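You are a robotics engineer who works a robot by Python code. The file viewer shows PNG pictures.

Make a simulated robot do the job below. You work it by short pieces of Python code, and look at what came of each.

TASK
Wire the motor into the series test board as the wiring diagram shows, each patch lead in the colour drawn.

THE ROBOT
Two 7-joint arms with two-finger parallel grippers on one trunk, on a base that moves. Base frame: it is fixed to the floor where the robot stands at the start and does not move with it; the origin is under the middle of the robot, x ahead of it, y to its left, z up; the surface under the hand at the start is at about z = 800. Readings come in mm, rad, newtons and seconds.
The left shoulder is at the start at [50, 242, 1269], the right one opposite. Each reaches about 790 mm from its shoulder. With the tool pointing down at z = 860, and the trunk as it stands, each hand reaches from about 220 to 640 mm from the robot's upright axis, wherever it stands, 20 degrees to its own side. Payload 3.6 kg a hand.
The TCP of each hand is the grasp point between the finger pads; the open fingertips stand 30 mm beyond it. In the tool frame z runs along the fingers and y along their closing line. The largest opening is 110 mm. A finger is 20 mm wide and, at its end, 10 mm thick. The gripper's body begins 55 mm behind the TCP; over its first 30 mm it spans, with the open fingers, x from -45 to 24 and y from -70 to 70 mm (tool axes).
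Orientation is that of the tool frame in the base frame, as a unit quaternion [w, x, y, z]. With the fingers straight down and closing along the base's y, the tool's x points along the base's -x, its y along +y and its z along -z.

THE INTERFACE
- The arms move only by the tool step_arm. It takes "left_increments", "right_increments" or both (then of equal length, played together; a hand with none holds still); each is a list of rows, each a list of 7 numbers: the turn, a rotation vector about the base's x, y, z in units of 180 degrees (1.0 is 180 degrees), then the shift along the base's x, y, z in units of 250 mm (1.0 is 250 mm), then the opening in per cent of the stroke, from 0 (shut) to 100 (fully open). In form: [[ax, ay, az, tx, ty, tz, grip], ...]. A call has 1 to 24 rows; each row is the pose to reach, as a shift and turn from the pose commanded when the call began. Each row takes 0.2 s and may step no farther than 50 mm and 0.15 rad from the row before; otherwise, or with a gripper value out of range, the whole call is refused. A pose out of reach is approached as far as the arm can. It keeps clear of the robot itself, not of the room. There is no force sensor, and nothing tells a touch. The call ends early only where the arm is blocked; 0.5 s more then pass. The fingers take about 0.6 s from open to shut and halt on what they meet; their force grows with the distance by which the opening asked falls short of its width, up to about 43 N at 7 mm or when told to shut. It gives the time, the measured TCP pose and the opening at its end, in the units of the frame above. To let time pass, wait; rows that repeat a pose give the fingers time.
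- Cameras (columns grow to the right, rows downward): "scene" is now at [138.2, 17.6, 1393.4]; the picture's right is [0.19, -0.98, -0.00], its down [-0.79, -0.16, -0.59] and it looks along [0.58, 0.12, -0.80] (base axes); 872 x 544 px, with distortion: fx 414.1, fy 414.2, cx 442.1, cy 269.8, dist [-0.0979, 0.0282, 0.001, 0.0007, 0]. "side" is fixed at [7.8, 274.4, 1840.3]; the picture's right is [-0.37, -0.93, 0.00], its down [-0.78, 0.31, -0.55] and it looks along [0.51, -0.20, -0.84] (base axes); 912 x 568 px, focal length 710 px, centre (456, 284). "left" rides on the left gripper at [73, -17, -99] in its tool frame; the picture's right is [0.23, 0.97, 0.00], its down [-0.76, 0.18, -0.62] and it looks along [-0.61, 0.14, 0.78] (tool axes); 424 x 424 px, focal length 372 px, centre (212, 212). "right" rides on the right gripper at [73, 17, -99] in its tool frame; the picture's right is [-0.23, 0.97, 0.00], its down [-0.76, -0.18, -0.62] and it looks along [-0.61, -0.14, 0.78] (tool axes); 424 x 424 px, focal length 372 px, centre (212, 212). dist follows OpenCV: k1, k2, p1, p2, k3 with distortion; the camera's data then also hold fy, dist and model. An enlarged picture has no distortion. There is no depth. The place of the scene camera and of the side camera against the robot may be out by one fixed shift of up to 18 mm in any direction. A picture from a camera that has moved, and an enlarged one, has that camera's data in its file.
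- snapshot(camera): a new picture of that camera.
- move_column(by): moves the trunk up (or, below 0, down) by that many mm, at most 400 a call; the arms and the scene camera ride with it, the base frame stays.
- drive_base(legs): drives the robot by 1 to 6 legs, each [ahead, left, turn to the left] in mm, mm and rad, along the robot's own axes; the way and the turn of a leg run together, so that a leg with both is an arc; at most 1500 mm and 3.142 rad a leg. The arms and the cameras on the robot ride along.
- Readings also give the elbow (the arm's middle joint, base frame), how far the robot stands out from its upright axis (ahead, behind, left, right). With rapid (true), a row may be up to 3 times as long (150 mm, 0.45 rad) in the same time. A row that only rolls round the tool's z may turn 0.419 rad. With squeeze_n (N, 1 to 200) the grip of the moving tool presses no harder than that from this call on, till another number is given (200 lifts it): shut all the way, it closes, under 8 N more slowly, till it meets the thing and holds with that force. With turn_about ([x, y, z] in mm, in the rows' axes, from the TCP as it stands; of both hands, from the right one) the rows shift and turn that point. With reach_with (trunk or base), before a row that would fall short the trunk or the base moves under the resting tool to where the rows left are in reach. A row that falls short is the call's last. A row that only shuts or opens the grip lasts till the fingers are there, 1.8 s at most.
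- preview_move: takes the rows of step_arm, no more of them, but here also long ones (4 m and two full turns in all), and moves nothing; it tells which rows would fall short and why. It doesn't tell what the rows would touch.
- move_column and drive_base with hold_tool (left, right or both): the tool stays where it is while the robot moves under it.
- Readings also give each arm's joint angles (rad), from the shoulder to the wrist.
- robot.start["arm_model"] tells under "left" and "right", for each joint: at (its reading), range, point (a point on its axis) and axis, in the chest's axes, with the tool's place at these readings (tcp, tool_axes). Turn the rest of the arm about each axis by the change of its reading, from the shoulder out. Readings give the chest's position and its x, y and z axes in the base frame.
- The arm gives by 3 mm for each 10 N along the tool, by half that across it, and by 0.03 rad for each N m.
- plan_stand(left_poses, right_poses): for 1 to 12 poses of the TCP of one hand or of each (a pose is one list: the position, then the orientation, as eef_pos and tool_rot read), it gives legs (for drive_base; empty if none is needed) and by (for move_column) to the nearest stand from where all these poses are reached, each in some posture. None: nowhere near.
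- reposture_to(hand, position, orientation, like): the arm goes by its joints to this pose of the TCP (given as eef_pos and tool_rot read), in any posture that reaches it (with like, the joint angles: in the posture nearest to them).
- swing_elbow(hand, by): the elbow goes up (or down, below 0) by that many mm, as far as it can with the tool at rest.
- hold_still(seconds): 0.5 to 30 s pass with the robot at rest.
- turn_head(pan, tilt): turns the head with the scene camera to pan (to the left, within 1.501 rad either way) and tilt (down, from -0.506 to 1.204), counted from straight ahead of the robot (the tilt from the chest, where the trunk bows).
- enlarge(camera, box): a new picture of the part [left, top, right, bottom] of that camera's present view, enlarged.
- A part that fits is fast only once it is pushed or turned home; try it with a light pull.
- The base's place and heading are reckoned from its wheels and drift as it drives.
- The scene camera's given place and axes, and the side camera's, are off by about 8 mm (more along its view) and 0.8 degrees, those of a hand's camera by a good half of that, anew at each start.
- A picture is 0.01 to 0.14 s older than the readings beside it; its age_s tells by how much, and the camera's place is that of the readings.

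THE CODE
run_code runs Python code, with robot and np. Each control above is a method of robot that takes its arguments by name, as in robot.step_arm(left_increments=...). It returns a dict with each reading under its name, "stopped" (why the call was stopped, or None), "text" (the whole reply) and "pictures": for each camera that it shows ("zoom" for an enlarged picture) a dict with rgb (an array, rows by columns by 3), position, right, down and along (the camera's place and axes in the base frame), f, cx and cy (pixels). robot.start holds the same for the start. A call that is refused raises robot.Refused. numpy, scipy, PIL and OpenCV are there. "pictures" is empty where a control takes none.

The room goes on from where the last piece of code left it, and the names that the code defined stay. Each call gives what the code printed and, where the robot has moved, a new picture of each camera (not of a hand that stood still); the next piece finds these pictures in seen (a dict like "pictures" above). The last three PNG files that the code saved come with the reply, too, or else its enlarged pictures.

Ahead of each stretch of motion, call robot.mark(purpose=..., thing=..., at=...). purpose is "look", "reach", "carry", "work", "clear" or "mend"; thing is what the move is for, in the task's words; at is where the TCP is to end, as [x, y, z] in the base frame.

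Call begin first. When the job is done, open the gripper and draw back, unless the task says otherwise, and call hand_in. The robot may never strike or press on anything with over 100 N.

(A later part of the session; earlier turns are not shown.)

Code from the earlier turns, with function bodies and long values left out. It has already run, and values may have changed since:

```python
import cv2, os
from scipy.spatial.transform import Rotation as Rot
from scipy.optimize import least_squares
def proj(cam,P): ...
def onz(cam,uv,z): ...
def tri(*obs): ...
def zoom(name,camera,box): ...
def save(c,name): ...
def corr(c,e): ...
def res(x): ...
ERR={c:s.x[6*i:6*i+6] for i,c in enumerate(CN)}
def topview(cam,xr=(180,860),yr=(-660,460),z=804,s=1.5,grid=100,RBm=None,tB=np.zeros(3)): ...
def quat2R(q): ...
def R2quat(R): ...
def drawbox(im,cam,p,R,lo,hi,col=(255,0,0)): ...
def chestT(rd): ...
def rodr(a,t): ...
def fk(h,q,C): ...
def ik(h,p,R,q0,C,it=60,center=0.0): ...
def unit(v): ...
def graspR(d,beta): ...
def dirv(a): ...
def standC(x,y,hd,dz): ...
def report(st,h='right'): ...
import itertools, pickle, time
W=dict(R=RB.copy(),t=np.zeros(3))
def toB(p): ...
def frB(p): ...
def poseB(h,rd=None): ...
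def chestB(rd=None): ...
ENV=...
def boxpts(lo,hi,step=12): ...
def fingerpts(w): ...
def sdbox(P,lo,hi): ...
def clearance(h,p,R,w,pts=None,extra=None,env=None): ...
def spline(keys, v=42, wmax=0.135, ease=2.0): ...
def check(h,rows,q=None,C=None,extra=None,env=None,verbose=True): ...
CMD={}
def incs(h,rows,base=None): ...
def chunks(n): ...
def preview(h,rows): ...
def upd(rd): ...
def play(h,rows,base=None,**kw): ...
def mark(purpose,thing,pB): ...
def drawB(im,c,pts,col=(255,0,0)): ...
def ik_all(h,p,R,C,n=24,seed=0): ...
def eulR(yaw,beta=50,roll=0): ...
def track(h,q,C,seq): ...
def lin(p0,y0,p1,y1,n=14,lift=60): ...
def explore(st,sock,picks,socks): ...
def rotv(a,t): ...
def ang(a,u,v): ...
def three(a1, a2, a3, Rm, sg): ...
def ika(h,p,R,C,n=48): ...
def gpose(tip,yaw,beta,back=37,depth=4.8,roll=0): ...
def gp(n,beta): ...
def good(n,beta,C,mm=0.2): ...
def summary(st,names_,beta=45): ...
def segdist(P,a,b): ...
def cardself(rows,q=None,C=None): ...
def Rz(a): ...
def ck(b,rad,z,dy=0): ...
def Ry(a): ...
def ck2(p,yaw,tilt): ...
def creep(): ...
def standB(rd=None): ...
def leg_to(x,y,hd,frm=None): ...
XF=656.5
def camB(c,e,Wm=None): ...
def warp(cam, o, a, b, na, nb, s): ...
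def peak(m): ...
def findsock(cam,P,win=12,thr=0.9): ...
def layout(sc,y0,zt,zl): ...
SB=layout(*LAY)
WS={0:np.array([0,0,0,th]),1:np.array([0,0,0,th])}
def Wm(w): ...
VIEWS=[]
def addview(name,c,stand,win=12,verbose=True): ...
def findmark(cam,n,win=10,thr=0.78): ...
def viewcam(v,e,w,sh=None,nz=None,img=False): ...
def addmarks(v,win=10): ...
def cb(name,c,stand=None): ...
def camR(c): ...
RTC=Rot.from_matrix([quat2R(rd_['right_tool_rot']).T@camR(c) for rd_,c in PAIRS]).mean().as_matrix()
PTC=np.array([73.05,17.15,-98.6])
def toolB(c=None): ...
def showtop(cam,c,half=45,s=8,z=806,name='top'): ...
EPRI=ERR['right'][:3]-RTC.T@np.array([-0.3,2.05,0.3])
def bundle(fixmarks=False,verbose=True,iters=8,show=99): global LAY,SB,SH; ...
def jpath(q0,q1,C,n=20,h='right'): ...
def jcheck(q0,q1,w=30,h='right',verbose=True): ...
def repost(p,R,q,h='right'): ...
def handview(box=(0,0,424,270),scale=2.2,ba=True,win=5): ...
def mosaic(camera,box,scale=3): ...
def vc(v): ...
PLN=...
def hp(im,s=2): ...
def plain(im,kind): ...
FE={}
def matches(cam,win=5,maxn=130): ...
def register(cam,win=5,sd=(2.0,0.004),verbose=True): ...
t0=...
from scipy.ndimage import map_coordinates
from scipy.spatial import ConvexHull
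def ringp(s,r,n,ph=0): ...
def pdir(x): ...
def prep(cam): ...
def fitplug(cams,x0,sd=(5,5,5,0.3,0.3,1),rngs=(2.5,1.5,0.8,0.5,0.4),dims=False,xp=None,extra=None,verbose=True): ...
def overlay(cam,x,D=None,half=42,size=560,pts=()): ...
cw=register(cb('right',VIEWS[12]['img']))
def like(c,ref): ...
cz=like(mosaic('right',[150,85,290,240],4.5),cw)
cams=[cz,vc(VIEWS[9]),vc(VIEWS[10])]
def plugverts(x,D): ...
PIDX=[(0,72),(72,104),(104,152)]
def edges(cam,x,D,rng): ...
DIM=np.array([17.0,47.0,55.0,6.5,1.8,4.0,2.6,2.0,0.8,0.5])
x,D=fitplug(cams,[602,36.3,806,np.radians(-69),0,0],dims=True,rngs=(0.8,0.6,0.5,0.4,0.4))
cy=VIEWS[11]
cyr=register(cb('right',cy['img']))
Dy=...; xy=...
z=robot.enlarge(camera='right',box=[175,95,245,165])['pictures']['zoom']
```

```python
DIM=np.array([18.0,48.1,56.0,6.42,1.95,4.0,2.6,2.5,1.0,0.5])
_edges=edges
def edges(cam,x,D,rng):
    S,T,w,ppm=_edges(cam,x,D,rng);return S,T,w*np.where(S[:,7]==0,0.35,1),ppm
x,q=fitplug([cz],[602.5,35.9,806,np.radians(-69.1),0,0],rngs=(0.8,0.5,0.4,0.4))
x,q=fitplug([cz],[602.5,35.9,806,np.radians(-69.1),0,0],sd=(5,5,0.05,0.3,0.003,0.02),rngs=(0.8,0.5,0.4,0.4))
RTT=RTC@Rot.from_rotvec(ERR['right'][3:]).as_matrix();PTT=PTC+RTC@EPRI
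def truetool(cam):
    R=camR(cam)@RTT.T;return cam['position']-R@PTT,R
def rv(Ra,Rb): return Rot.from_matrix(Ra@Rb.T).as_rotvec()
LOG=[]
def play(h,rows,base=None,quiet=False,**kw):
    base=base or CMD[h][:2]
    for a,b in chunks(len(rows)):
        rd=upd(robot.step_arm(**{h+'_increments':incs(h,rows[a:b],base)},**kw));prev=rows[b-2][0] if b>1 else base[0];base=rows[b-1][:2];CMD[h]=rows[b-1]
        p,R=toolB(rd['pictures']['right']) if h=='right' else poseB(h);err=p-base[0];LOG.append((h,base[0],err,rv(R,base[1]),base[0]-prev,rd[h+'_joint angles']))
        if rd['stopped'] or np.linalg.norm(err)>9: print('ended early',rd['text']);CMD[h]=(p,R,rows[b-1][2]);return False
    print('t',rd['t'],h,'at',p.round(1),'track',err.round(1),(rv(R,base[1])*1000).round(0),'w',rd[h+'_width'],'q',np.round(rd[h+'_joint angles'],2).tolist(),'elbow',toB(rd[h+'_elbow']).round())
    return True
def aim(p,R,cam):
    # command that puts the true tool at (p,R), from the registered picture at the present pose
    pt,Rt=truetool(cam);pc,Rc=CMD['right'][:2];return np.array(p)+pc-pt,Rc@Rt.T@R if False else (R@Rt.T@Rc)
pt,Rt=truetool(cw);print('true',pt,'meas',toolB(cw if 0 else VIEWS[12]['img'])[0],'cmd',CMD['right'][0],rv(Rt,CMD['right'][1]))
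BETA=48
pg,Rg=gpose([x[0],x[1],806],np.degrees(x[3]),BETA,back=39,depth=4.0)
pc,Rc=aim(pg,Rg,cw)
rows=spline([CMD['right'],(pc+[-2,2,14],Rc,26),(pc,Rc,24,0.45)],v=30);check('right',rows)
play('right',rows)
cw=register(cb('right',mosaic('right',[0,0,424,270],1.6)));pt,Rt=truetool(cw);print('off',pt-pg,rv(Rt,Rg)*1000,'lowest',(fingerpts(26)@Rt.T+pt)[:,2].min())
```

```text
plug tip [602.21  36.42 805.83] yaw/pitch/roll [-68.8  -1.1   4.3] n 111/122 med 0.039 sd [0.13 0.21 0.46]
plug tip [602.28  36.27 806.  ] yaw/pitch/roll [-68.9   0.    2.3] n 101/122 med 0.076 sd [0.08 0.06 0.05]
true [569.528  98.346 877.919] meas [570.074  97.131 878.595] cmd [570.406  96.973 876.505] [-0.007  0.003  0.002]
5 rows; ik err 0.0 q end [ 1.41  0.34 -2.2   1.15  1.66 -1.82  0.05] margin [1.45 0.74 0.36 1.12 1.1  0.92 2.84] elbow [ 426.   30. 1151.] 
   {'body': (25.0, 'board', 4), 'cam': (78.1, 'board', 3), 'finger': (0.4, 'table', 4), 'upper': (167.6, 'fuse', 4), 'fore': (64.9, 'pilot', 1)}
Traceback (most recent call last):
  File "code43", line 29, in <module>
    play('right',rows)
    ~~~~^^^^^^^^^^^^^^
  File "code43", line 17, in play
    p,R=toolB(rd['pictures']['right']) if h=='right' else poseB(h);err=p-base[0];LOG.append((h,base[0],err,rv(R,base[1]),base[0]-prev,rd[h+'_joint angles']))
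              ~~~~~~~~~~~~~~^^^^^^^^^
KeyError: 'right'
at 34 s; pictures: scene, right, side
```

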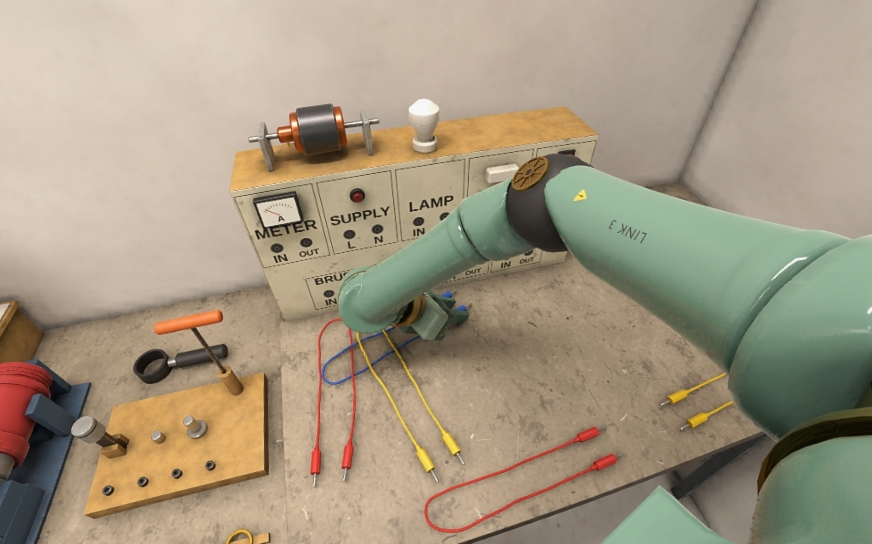

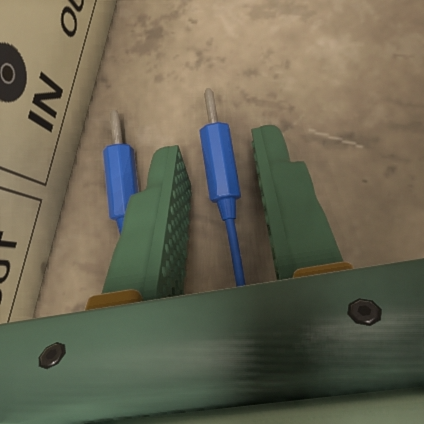

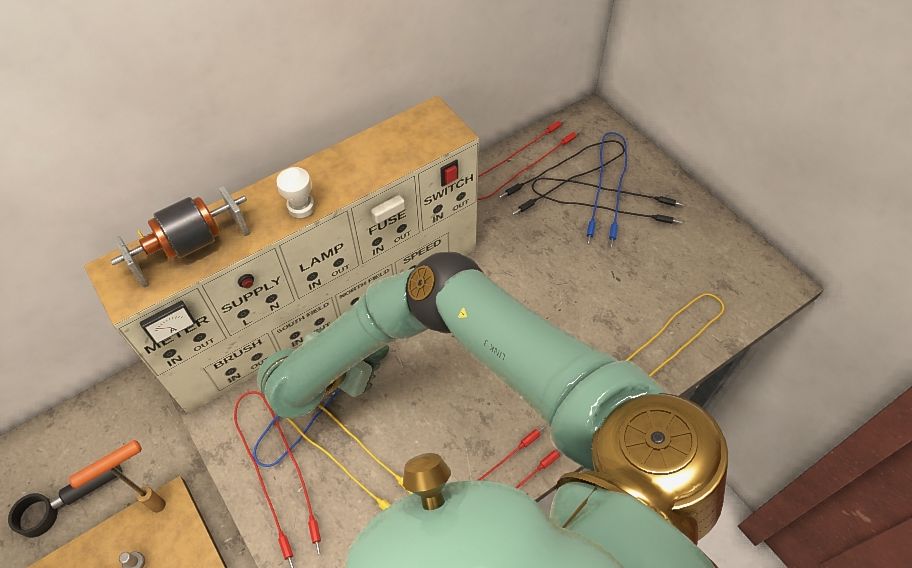

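```python
def toolB(c=None):
    c=c or robot.snapshot(camera='right')['pictures']['right']
    R=camR(c)@RTC.T;return toB(np.array(c['position'])-R@PTC),W['R'].T@R
def play(h,rows,base=None,**kw):
    base=base or CMD[h][:2]
    for a,b in chunks(len(rows)):
        rd=upd(robot.step_arm(**{h+'_increments':incs(h,rows[a:b],base)},**kw));prev=rows[b-2][0] if b>1 else base[0];base=rows[b-1][:2];CMD[h]=rows[b-1]
        p,R=poseB(h)
        if rd['stopped'] or np.linalg.norm(p-base[0])>10: print('ended early',rd['text']);CMD[h]=(p,R,rows[b-1][2]);return False
    if h=='right': p,R=toolB()
    err=p-base[0];LOG.append((h,base[0],err,rv(R,base[1]),base[0]-prev,rd[h+'_joint angles']))
    print('t',rd['t'],h,'at',p.round(1),'track',err.round(1),(rv(R,base[1])*1000).round(0),'w',rd[h+'_width'],'q',np.round(rd[h+'_joint angles'],2).tolist(),'elbow',toB(rd[h+'_elbow']).round())
    return True
def look(scale=1.6,win=5): return register(cb('right',mosaic('right',[0,0,424,265],scale)),win)
print(toolB()[0]-CMD['right'][0])
cw=look();pt,Rt=truetool(cw);print('off',pt-pg,rv(Rt,Rg)*1000,'lowest',(fingerpts(26)@Rt.T+pt)[:,2].min())
def zoomplug(cw,box=(165,55,265,235),scale=4): return like(mosaic('right',list(box),scale),cw)
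cz=zoomplug(cw);x1,q=fitplug([cz],x,rngs=(1.2,0.8,0.5,0.4));x1,q=fitplug([cz],x,sd=(5,5,0.05,0.3,0.003,0.02),rngs=(1.2,0.8,0.5,0.4))
print(Rt.T@(x1[:3]-pt));save(overlay(cz,x1),'fit')
```

```text
[-1.569  2.801  0.293]
reg board 12 table 20 med 0.04 in 31 shift [-0.3 -1.1  0.7] rot [ 1.9 -2.  -2.2]
off [-0.786  0.557 -0.399] [-0.833 -6.345 -2.586] lowest 801.519804936131
plug tip [602.21  36.37 805.73] yaw/pitch/roll [-68.9  -1.3   3.5] n 119/139 med 0.040 sd [0.11 0.16 0.4 ]
plug tip [602.22  36.25 806.  ] yaw/pitch/roll [-69.1   0.    2.8] n 108/126 med 0.040 sd [0.07 0.06 0.05]
[19.441 -0.482 56.383]
at 34 s; pictures: fit.png
```

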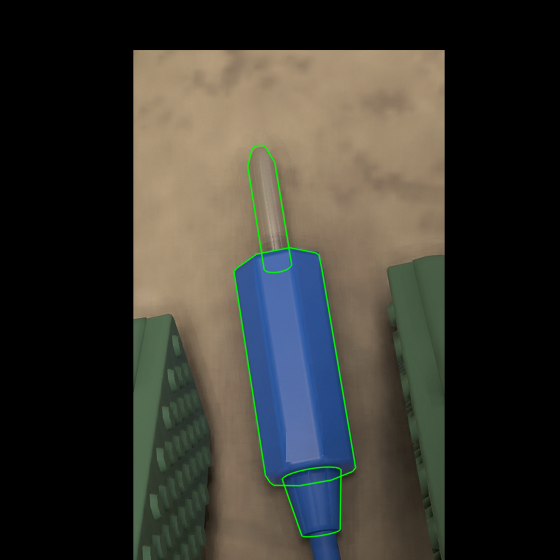

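```python
pc,Rc,_=CMD['right']
play('right',[(pc+[0.3,-0.2,-0.5],Rc,12),(pc+[0.3,-0.2,-0.5],Rc,0),(pc+[0.3,-0.2,-0.5],Rc,0)])
cw=look();pt,Rt=truetool(cw);cz=zoomplug(cw)
x2,q=fitplug([cz],x1,rngs=(1.5,0.8,0.5,0.4));x2,q=fitplug([cz],x2*[1,1,0,1,0,0]+[0,0,806,0,0,0],sd=(5,5,0.1,0.3,0.005,0.02),rngs=(1.2,0.8,0.5,0.4))
def inhand(x,cam):
    pt,Rt=truetool(cam);return Rt.T@(x[:3]-pt),Rt.T@pdir(x)
def fromhand(hd,cam,roll=0):
    pt,Rt=truetool(cam);d=Rt@hd[1];return np.r_[pt+Rt@hd[0],np.arctan2(d[1],d[0]),np.arcsin(d[2]),roll]
HD=inhand(x2,cw);print(HD);save(overlay(cz,x2),'fit')
def socketpose(n,gap,HD,beta=None,roll=0):
    R=eulR(0,beta or BETA,roll);d=R@HD[1];ax=np.cross(d,[1,0,0]);R=Rot.from_rotvec(ax*np.arcsin(np.linalg.norm(ax))/max(np.linalg.norm(ax),1e-9)).as_matrix()@R
    return SB[n]-[gap,0,0]-R@HD[0],R
ps,Rs=socketpose('brush_in',7,HD);pc,Rc,_=CMD['right']
keys=[(pc,Rc,0),(pc+[-8,8,40],Rc,0,0.8),(np.array([540,185,905]),eulR(-22,BETA),0),(ps+[-28,-6,8],Rs,0),(ps,Rs,0,0.55)]
rows=spline(keys);check('right',[(p,R,11) for p,R,g in rows]);print(preview('right',rows))
```

```text
t 35.2 right at [584.6  85.6 827.1] track [ 0.7  0.4 -0.5] [-11.  -0.   1.] w 10.8 q [1.4, 0.33, -2.18, 1.14, 1.65, -1.84, 0.06] elbow [ 426.   29. 1147.]
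reg board 11 table 22 med 0.04 in 33 shift [-1.6  1.1  0.5] rot [ 2.2 -1.6 -1.6]
plug tip [602.66  36.24 806.01] yaw/pitch/roll [-68.9  -1.2   2.7] n 84/96 med 0.044 sd [0.11 0.2  0.43]
plug tip [602.67  35.98 806.01] yaw/pitch/roll [-69.1  -0.1   0.4] n 73/90 med 0.033 sd [0.09 0.08 0.1 ]
(array([20.309,  0.168, 55.082]), array([0.666, 0.002, 0.746]))
15 rows; ik err 0.0 q end [ 1.51  0.26 -2.2   1.47  0.9  -1.37 -0.62] margin [1.38 0.66 0.36 0.7  1.1  0.87 2.38] elbow [ 432.   57. 1181.] 
   {'body': (26.2, 'board', 0), 'cam': (51.9, 'meter', 14), 'finger': (8.7, 'table', 0), 'upper': (165.0, 'lamp', 11), 'fore': (50.1, 'thandle', 14)}
every row is in reach
at 35 s; pictures: scene, right, side, fit.png
```

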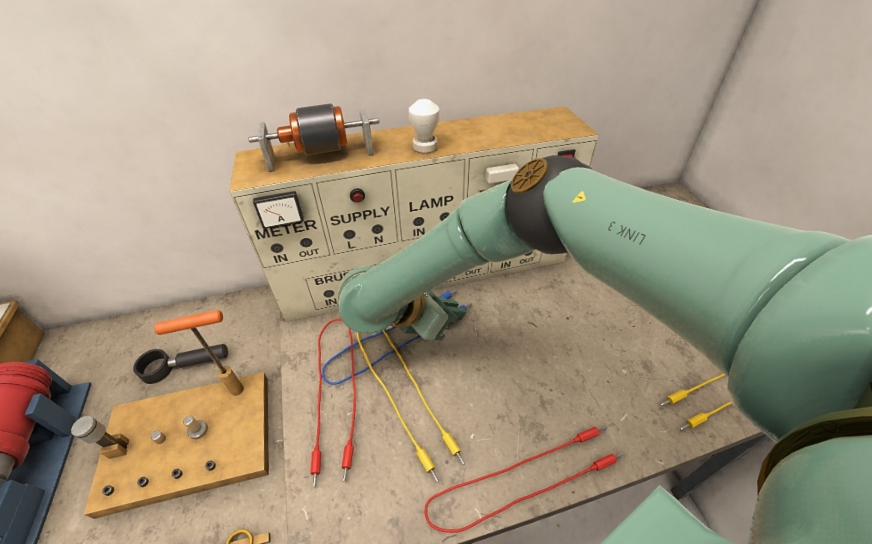

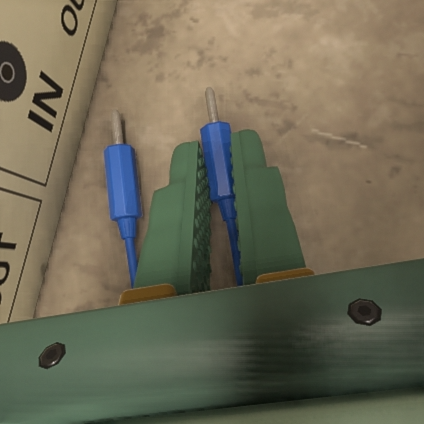

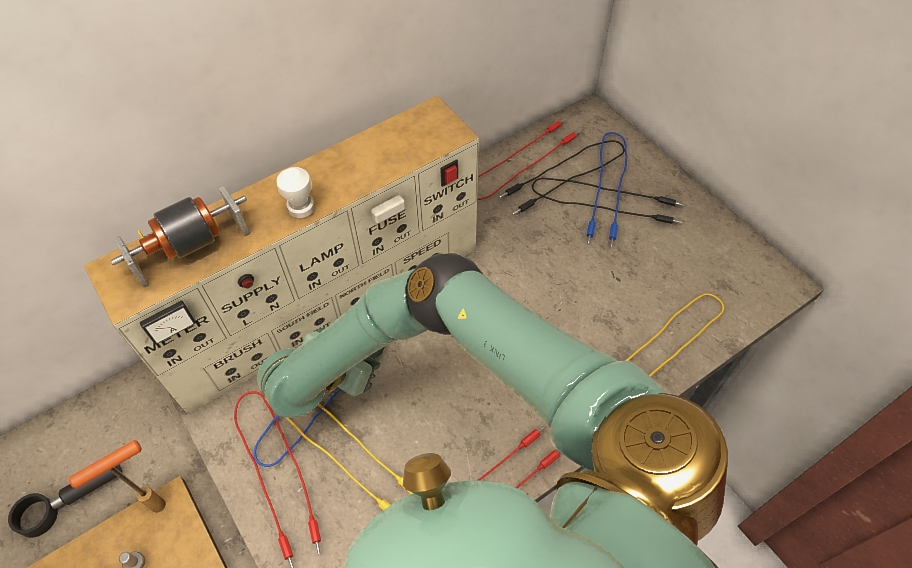

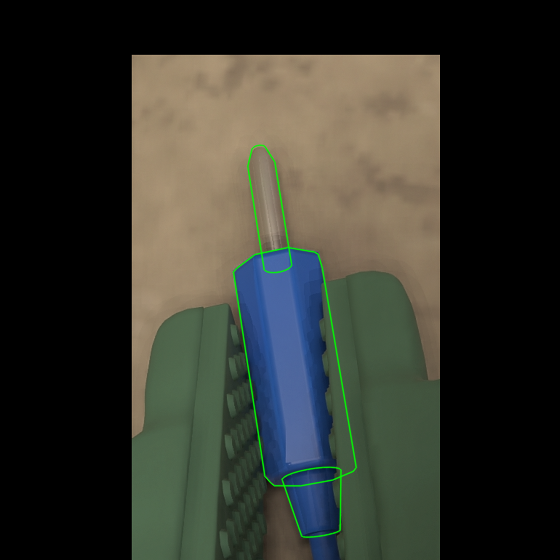

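```python
mark('carry','blue patch lead to BRUSH IN',ps+[25,0,0])
play('right',rows)
cz0=cz
def measure(n,HD,name='fit'):
    cw=look();cz=zoomplug(cw,(160,30,270,235));x0=fromhand(HD,cw)
    xa,q=fitplug([cz],x0,sd=(3,3,3,0.1,0.2,0.3),rngs=(2,1.2,0.8,0.5,0.4))
    print('expected',x0[:3].round(2),np.degrees(x0[3:5]).round(1),'socket',SB[n].round(2));pt,Rt=truetool(cw);print('true-cmd',(pt-CMD['right'][0]).round(2),(rv(Rt,CMD['right'][1])*1000).round(0))
    save(np.hstack([overlay(cz,x0,pts=[SB[n]],size=700),overlay(cz,xa,pts=[SB[n]],size=700)]),name);return cw,cz,x0,xa
cw,cz,x0,xa=measure('brush_in',HD)
```

```text
t 38.6 right at [595.1 280.9 870.4] track [ 0.2  1.  -1. ] [-5. -6.  3.] w 10.8 q [1.49, 0.27, -2.17, 1.46, 0.89, -1.39, -0.64] elbow [ 432.   58. 1178.]
reg board 22 table 5 med 0.03 in 27 shift [-1.9 -0.1  0. ] rot [ 2.1  1.5 -0.8]
plug tip [647.72 280.83 850.08] yaw/pitch/roll [-0.3  2.6  2. ] n 77/95 med 0.037 sd [0.17 0.11 0.46]
expected [647.72 281.06 849.11] [0.1 0.2] socket [656.5  279.84 849.85]
true-cmd [-1.87  1.16 -0.98] [-3. -4.  2.]
at 39 s; pictures: scene, right, side, fit.png
```

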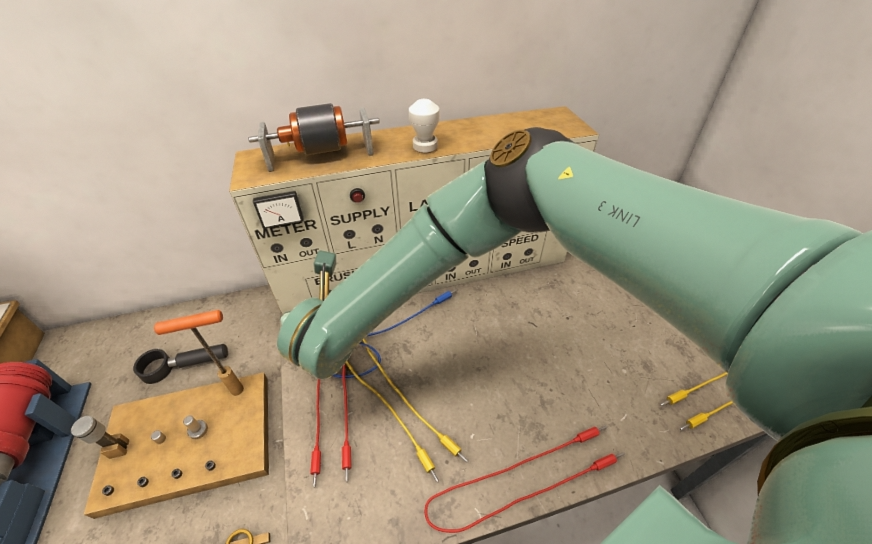

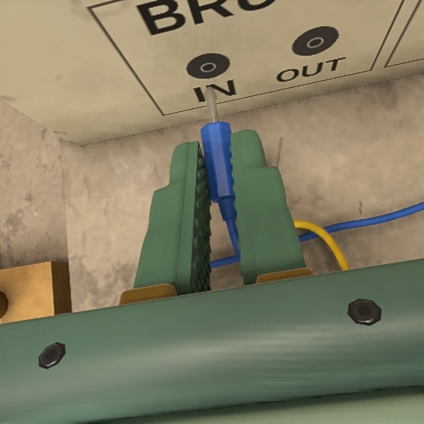

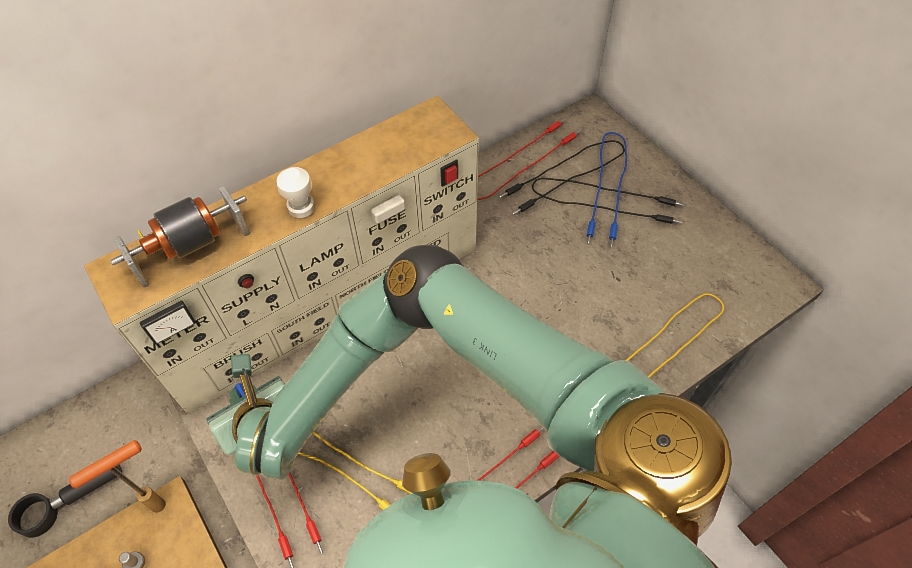

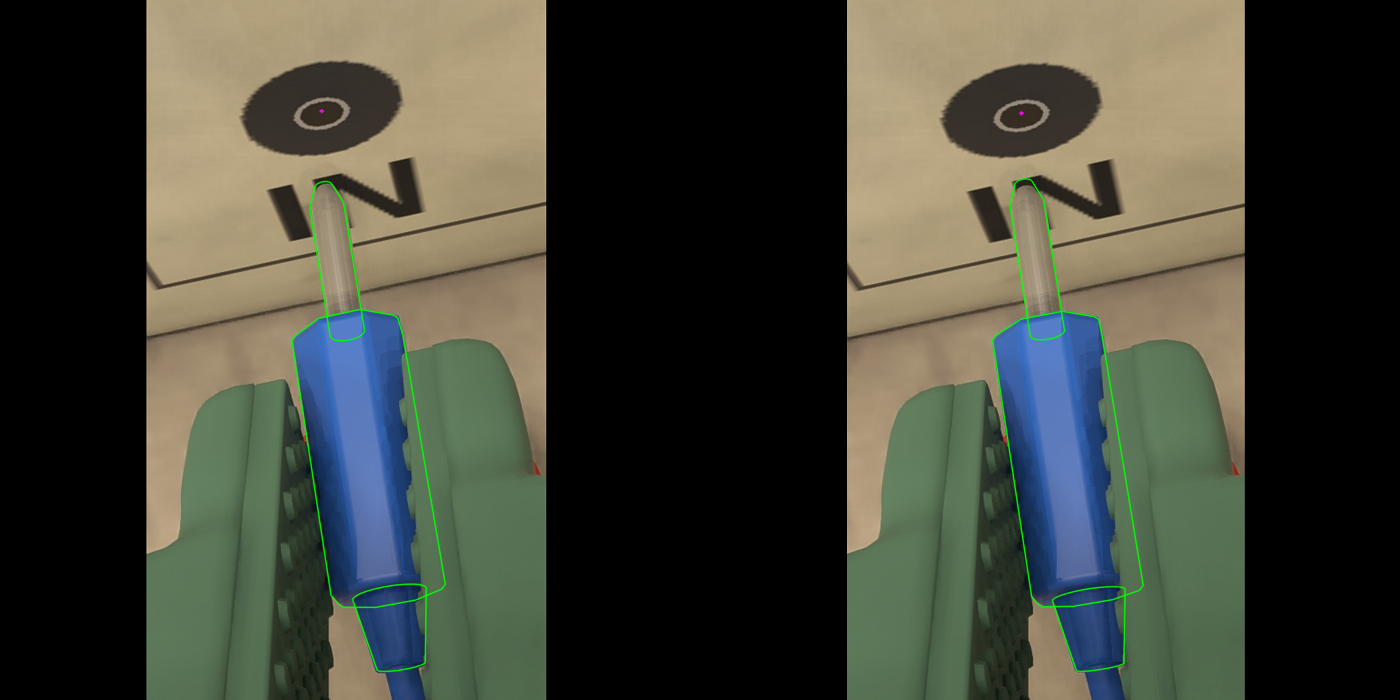

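```python
pc,Rc,_=CMD['right'];d=SB['brush_in']-x0[:3]
mark('work','blue plug into BRUSH IN',pc+d+[18,0,0])
lat=np.array([0,d[1],d[2]]);gap=d[0]
rows=[(pc+lat+[a,0,0],Rc,0) for a in(2,gap-3,gap+1,gap+5)]
play('right',rows)
cw,cz,x0,xa=measure('brush_in',HD)
```

```text
t 39.8 right at [606.9 279.6 870.8] track [-1.8  0.9 -1.4] [-4. -4.  6.] w 10.8 q [1.49, 0.27, -2.17, 1.42, 0.88, -1.34, -0.68] elbow [ 431.   52. 1176.]
reg board 37 table 3 med 0.02 in 40 shift [-0.9 -0.3  0.5] rot [ 4.2  1.4 -1.4]
plug tip [660.45 279.81 851.22] yaw/pitch/roll [-0.1  2.9  3.7] n 72/94 med 0.058 sd [0.15 0.12 0.47]
expected [660.46 279.93 849.94] [0.3 0.1] socket [656.5  279.84 849.85]
true-cmd [-2.87  1.08 -0.79] [-0. -3.  5.]
at 40 s; pictures: scene, right, side, fit.png
```

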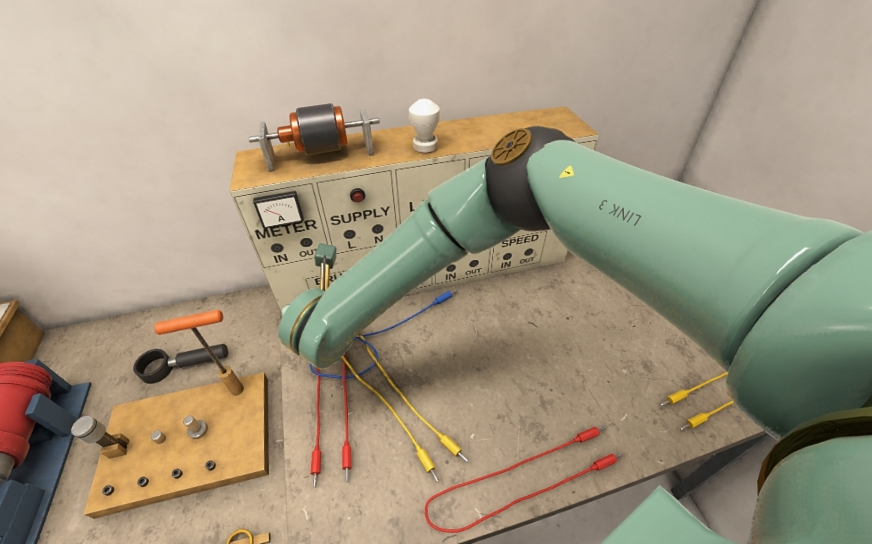

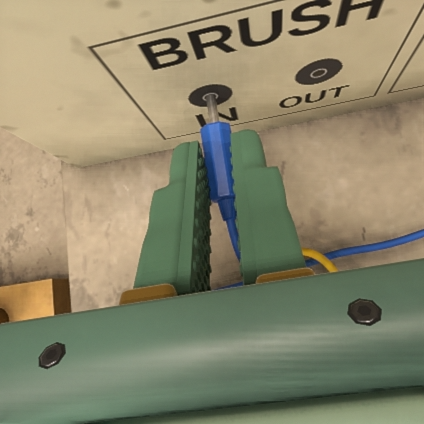

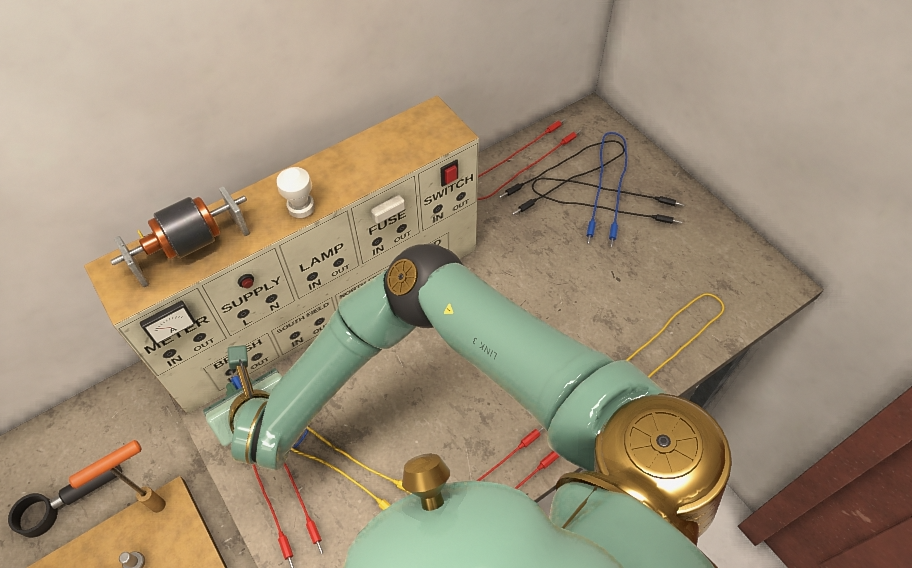

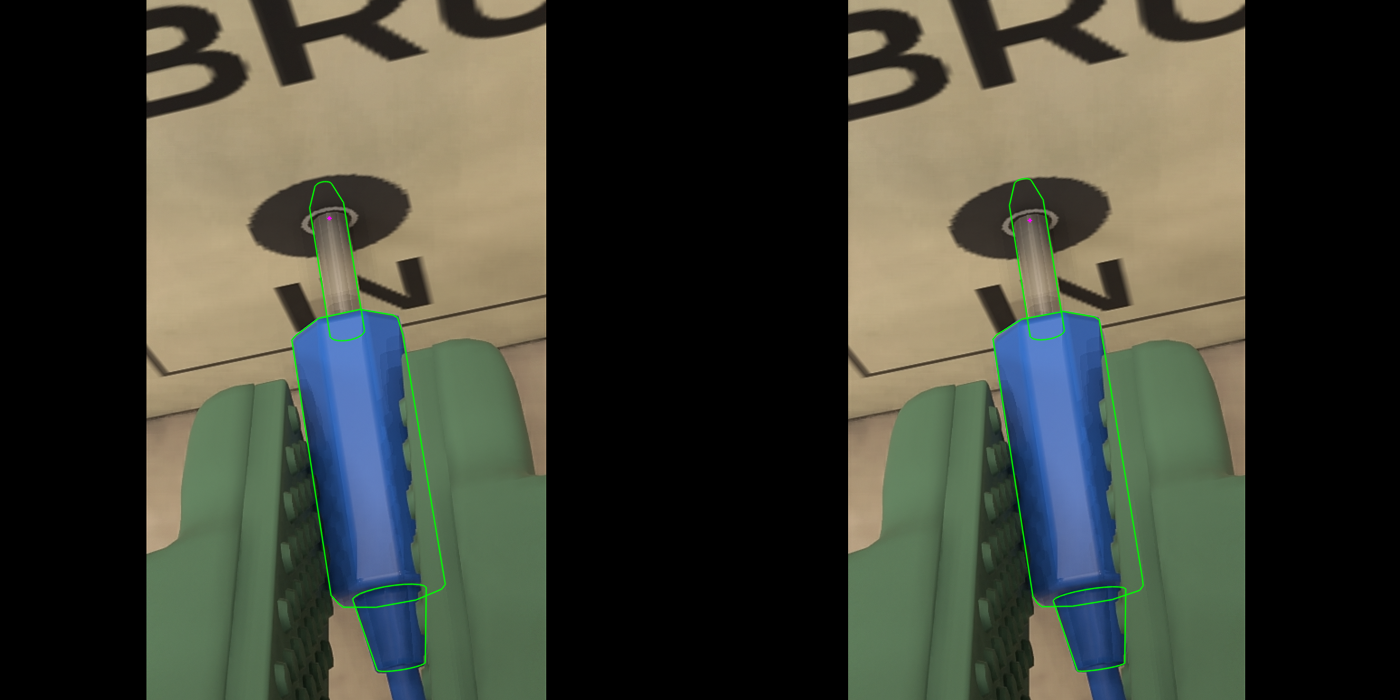

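```python
pc,Rc,_=CMD['right'];rem=XF+18-x0[0]
rows=[(pc+[a,0,0],Rc,0) for a in(4,9,13,rem+2)]
play('right',rows)
cw,cz,x0,xa=measure('brush_in',HD)
```

```text
t 41.1 right at [620.9 279.  870.2] track [-3.8  0.4 -1.9] [-3.  2.  6.] w 10.8 q [1.48, 0.28, -2.13, 1.37, 0.87, -1.3, -0.75] elbow [ 431.   52. 1171.]
reg board 41 table 2 med 0.03 in 43 shift [-2.5  0.5  1.3] rot [ 2.3  1.  -1.3]
plug tip [672.65 279.89 851.4 ] yaw/pitch/roll [0.2 1.5 3.2] n 58/71 med 0.049 sd [0.15 0.18 0.94]
expected [672.85 279.97 849.89] [ 0.3 -0.2] socket [656.5  279.84 849.85]
true-cmd [-6.4   1.09 -0.55] [-0.  3.  5.]
at 41 s; pictures: scene, right, side, fit.png
```

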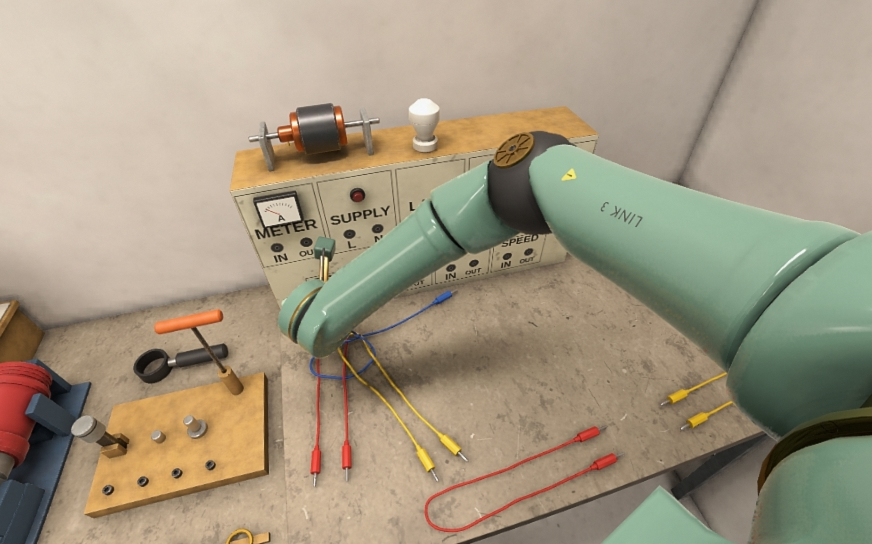

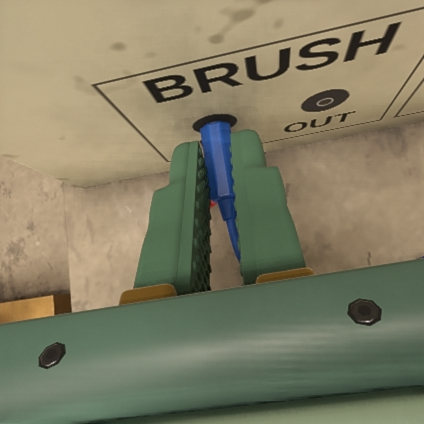

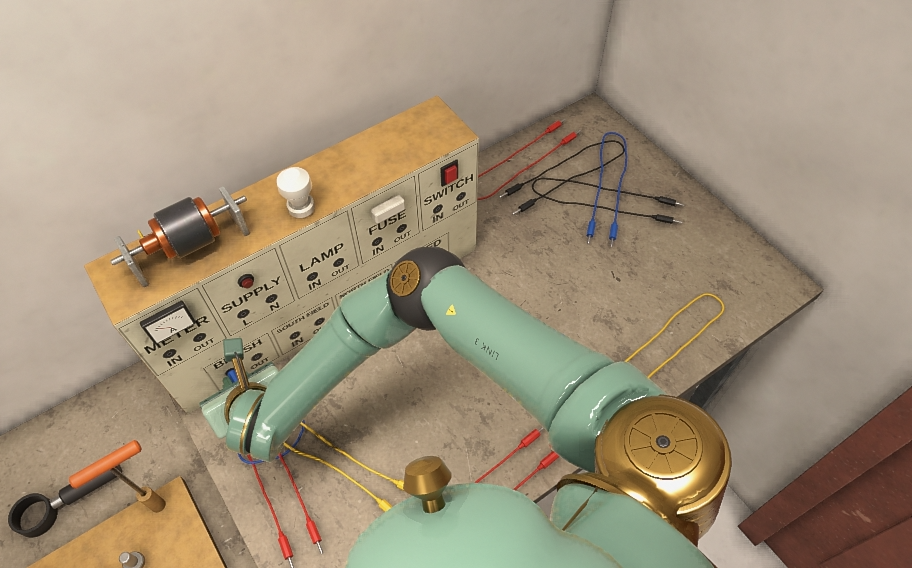

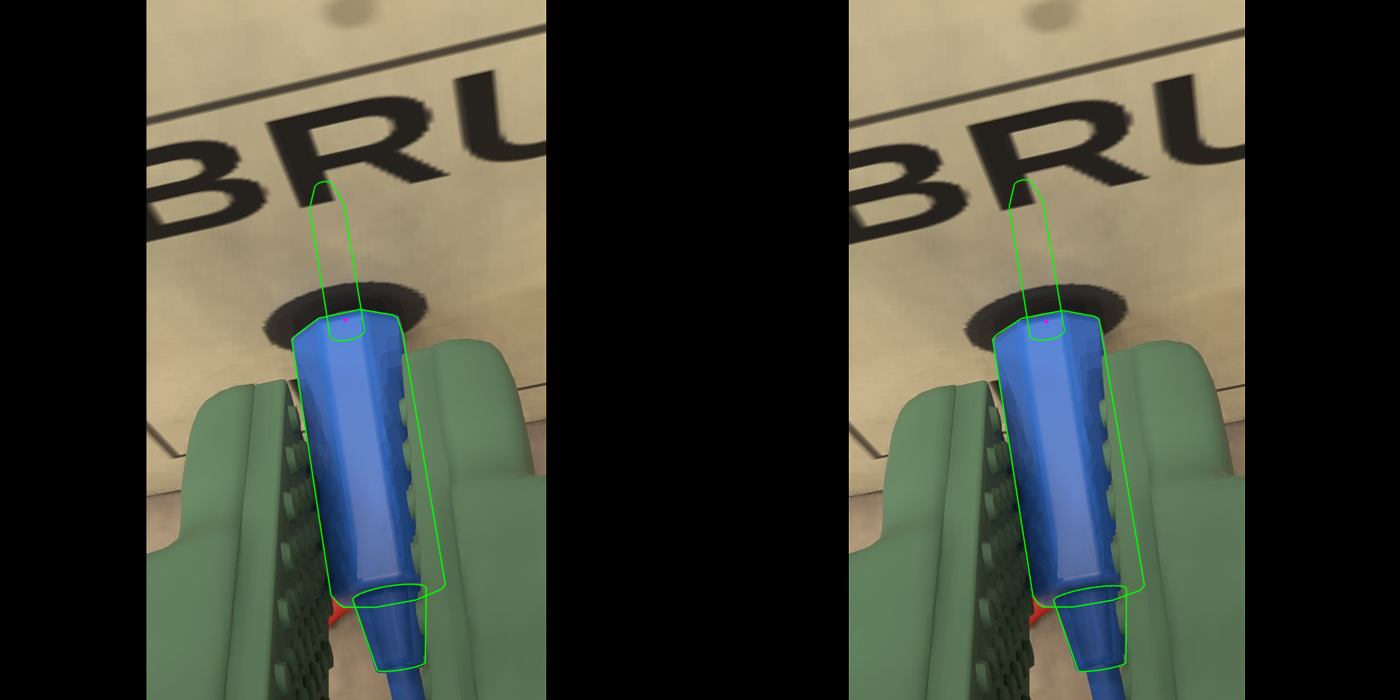

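```python
pc,Rc,_=CMD['right']
play('right',[(pc+[2.2,0,0],Rc,0)])
cw,cz,x0,xa=measure('brush_in',HD)
```

```text
t 41.7 right at [621.6 279.9 871.6] track [-5.3  1.3 -0.5] [-4.  2.  6.] w 10.8 q [1.48, 0.28, -2.13, 1.36, 0.87, -1.29, -0.76] elbow [ 430.   56. 1170.]
reg board 42 table 2 med 0.02 in 44 shift [-1.2 -0.5  0. ] rot [ 2.7  1.7 -1.1]
plug tip [674.53 279.91 851.3 ] yaw/pitch/roll [0.2 1.6 3.2] n 63/73 med 0.049 sd [0.14 0.15 0.52]
expected [674.7  279.96 849.88] [ 0.3 -0.2] socket [656.5  279.84 849.85]
true-cmd [-6.73  1.09 -0.5 ] [-1.  4.  5.]
at 42 s; pictures: scene, side, fit.png
```

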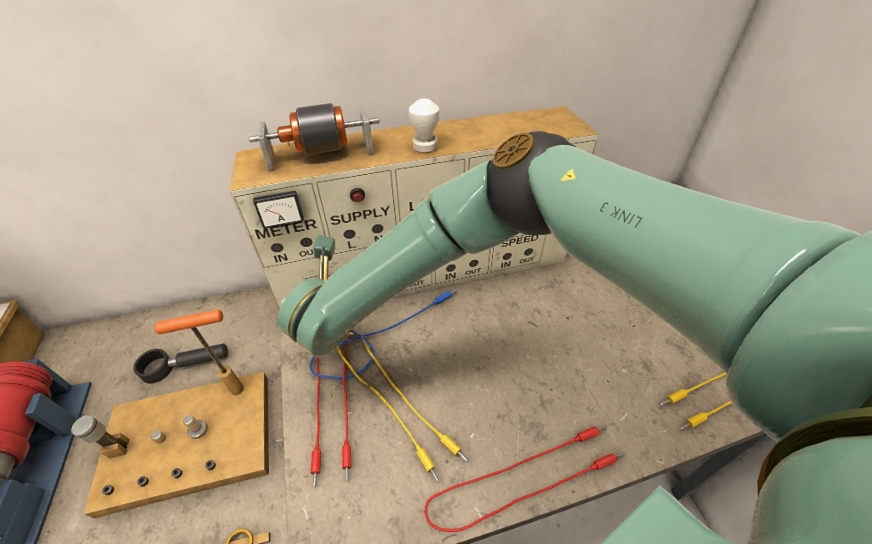

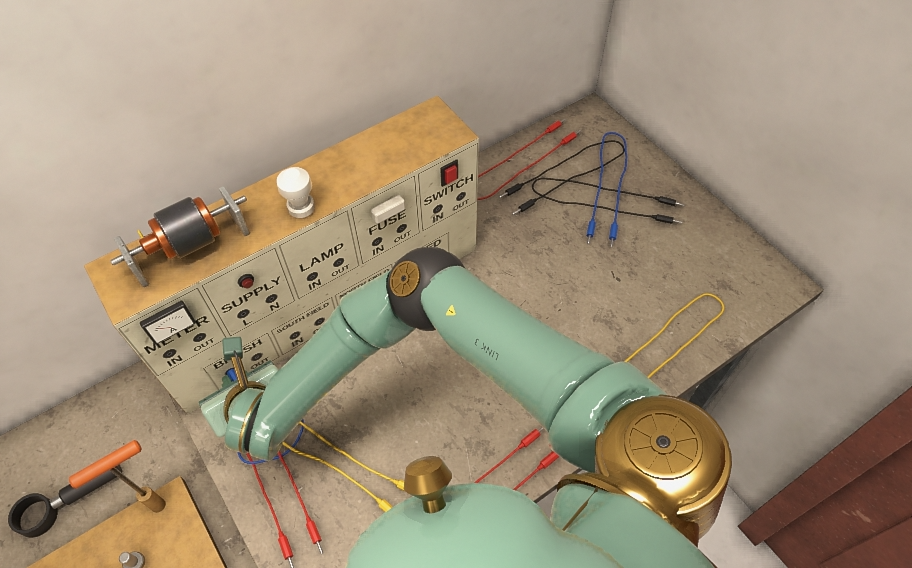

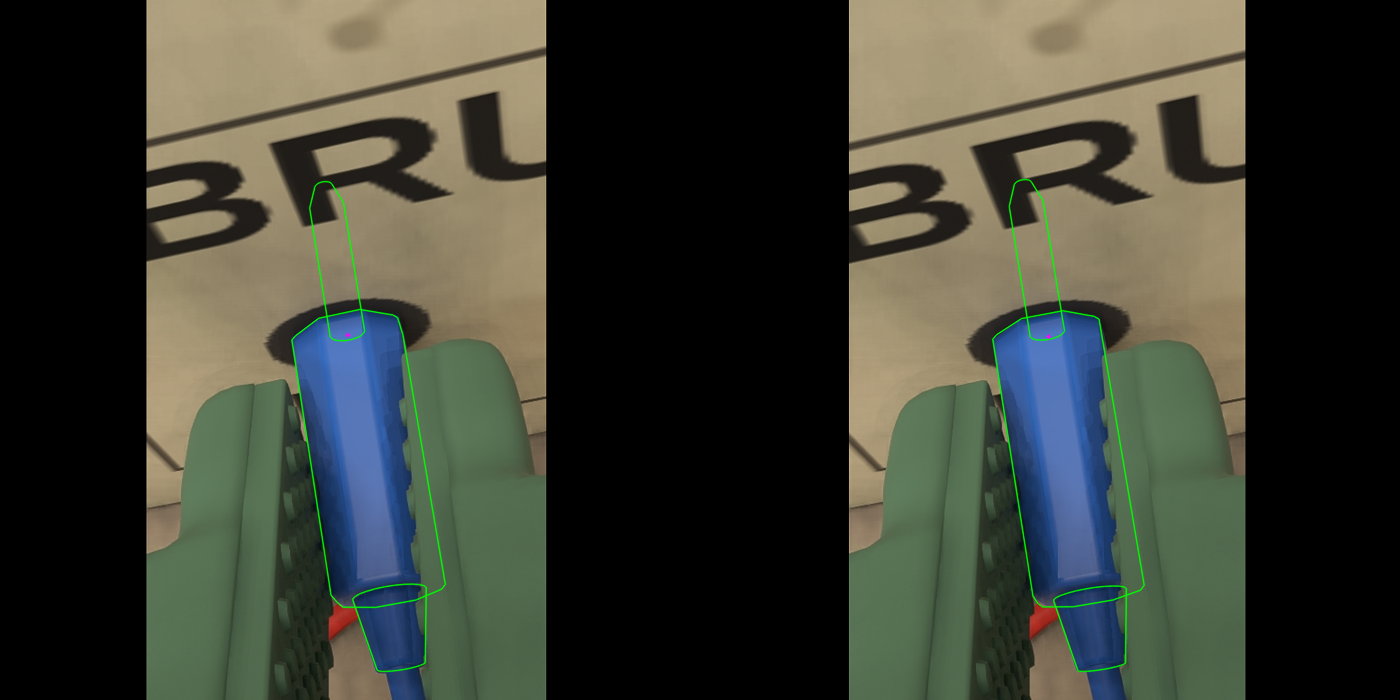

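```python
pc,Rc,_=CMD['right']
play('right',[(pc+[1.3,0,0],Rc,0)])
cw=look();print(fromhand(HD,cw)[:3],truetool(cw)[0]-CMD['right'][0])
play('right',[(pc+[-3,0,0],Rc,0),(pc+[-6,0,0],Rc,0)])
cw,cz,x0,xa=measure('brush_in',HD)
```

```text
t 42.1 right at [621.5 280.  871.6] track [-6.7  1.3 -0.5] [-4.  3.  6.] w 10.8 q [1.48, 0.28, -2.13, 1.36, 0.87, -1.29, -0.76] elbow [ 430.   56. 1170.]
reg board 42 table 2 med 0.02 in 44 shift [-1.2 -0.6  0. ] rot [ 2.9  1.4 -1.1]
[674.704 279.961 849.875] [-8.011  1.11  -0.474]
t 43.0 right at [621.8 280.  872.3] track [0.9 1.4 0.2] [-2. -4.  9.] w 10.8 q [1.48, 0.28, -2.13, 1.37, 0.86, -1.3, -0.75] elbow [ 430.   51. 1169.]
reg board 42 table 2 med 0.02 in 44 shift [-1.6 -0.6 -1. ] rot [ 2.2  1.3 -2.9]
plug tip [674.55 279.68 851.9 ] yaw/pitch/roll [ 0.   3.3 -0.6] n 72/75 med 0.044 sd [0.13 0.11 0.52]
expected [674.7  279.88 849.95] [0.3 0.1] socket [656.5  279.84 849.85]
true-cmd [-0.87  0.95 -0.78] [ 0. -2.  6.]
at 43 s; pictures: scene, side, fit.png
```

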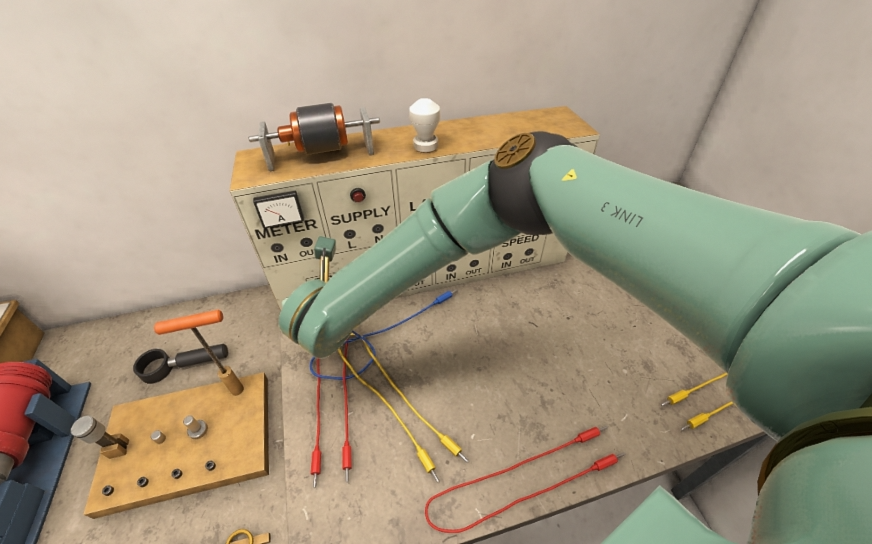

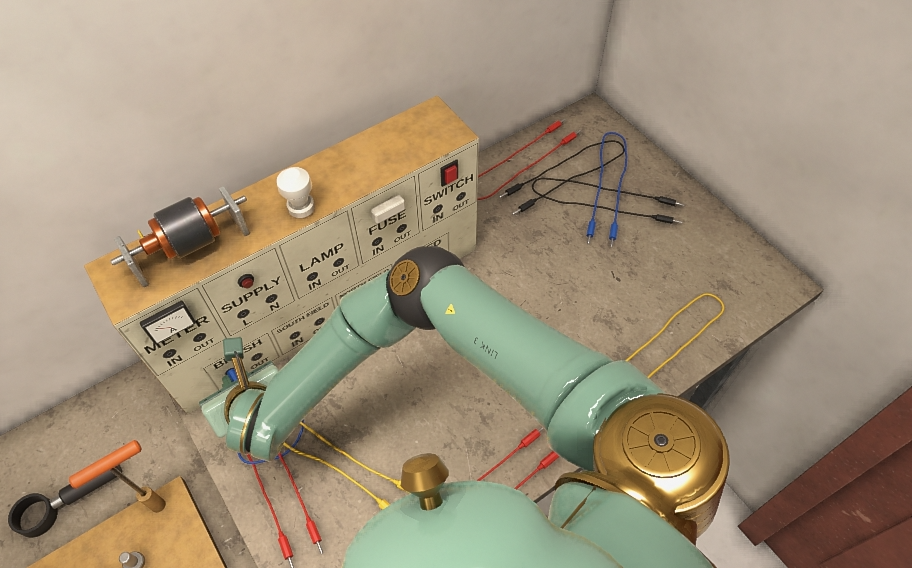

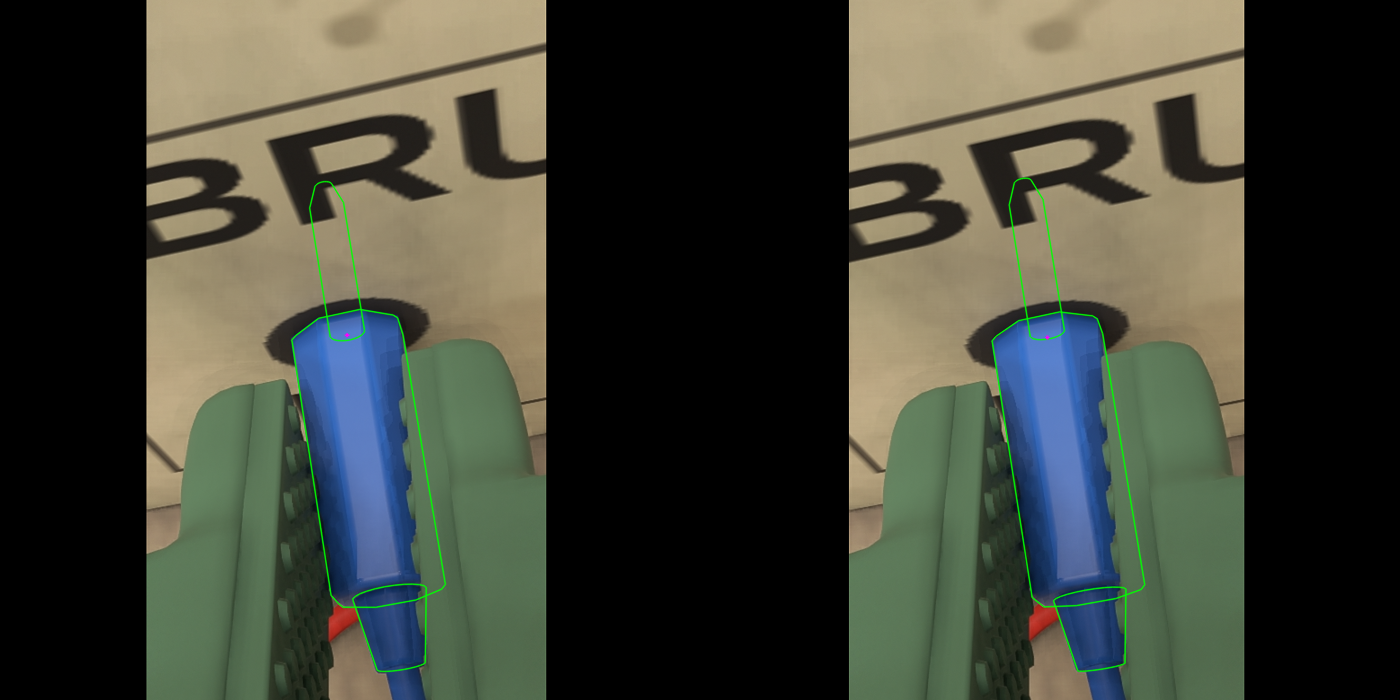

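```python
DONE={'brush_in':'blue'}
def setenv():
    for k in [k for k in ENV if k.startswith('P_')]: del ENV[k]
    for n in DONE: s=SB[n];ENV['P_'+n]=((XF-44,s[1]-6.5,s[2]-6.5),(XF,s[1]+6.5,s[2]+6.5))
setenv()
def fixedcam(name,P,half=45,scale=6,reg=True):
    s=robot.snapshot(camera=name)['pictures'][name];c=cb(name,s);uv=proj(c,P)
    if reg:
        W_,H_=(872,544) if name=='scene' else (912,568);b=[max(0,uv[0]-190),max(0,uv[1]-130),min(W_,uv[0]+190),min(H_,uv[1]+130)]
        c=register(cb(name,mosaic(name,b,2.5)),6,sd=(1.5,0.003))
    return like(mosaic(name,[uv[0]-half,uv[1]-half,uv[0]+half,uv[1]+half],scale),c)
def locate(tip,yaw,cams=('scene',),reg=True,rngs=(5,3,2,1,0.6)):
    x=np.r_[tip[:2],806,np.radians(yaw),0,0];cs=[fixedcam(n,x[:3]-pdir(x)*25,reg=reg) for n in cams]
    x,q=fitplug(cs,x,sd=(8,8,0.2,0.3,0.01,0.05),rngs=rngs);save(np.hstack([overlay(c,x,half=50) for c in cs]),'loc');return x
xb=locate((641.5,51),-68,('scene','side'))
for yaw,be,off in[(-68,48,0),(-58,50,3),(-52,50,3),(-50,54,3),(-55,56,3)]:
    g=xb[:3]-pdir(xb)*39;d=dirv(yaw);nrm=np.array([d[1],-d[0],0]);p,R=gpose(g+d*39+nrm*off,yaw,be,back=39,depth=4.3)
    print(yaw,be,clearance('right',p,R,25,env={k:ENV[k] for k in('board','fuse','pilot','P_brush_in')}),clearance('right',p,R,25,env={'t':ENV['table']}))
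```

```text
reg board 46 table 95 med 0.03 in 141 shift [-0.3 -0.1  0.3] rot [ 0.2 -0.2 -0.1]
reg board 94 table 64 med 0.03 in 158 shift [ 0.  -0.1  0.1] rot [0. 0. 0.]
plug tip [641.    50.95 805.99] yaw/pitch/roll [-69.3  -0.   -1.1] n 124/143 med 0.048 sd [0.2  0.15 0.2 ]
-68 48 {'body': (-12.3, 'board'), 'cam': (39.8, 'board'), 'finger': (3.2, 'board')} {'body': (32.6, 't'), 'cam': (141.3, 't'), 'finger': (1.7, 't')}
-58 50 {'body': (2.6, 'board'), 'cam': (47.8, 'board'), 'finger': (5.5, 'board')} {'body': (29.5, 't'), 'cam': (139.2, 't'), 'finger': (1.7, 't')}
-52 50 {'body': (9.7, 'board'), 'cam': (49.6, 'board'), 'finger': (5.5, 'board')} {'body': (29.5, 't'), 'cam': (139.2, 't'), 'finger': (1.7, 't')}
-50 54 {'body': (15.3, 'board'), 'cam': (56.4, 'board'), 'finger': (5.9, 'board')} {'body': (23.3, 't'), 'cam': (134.4, 't'), 'finger': (1.7, 't')}
-55 56 {'body': (10.3, 'board'), 'cam': (57.1, 'board'), 'finger': (5.9, 'board')} {'body': (20.2, 't'), 'cam': (131.8, 't'), 'finger': (1.7, 't')}
at 43 s; pictures: loc.png
```

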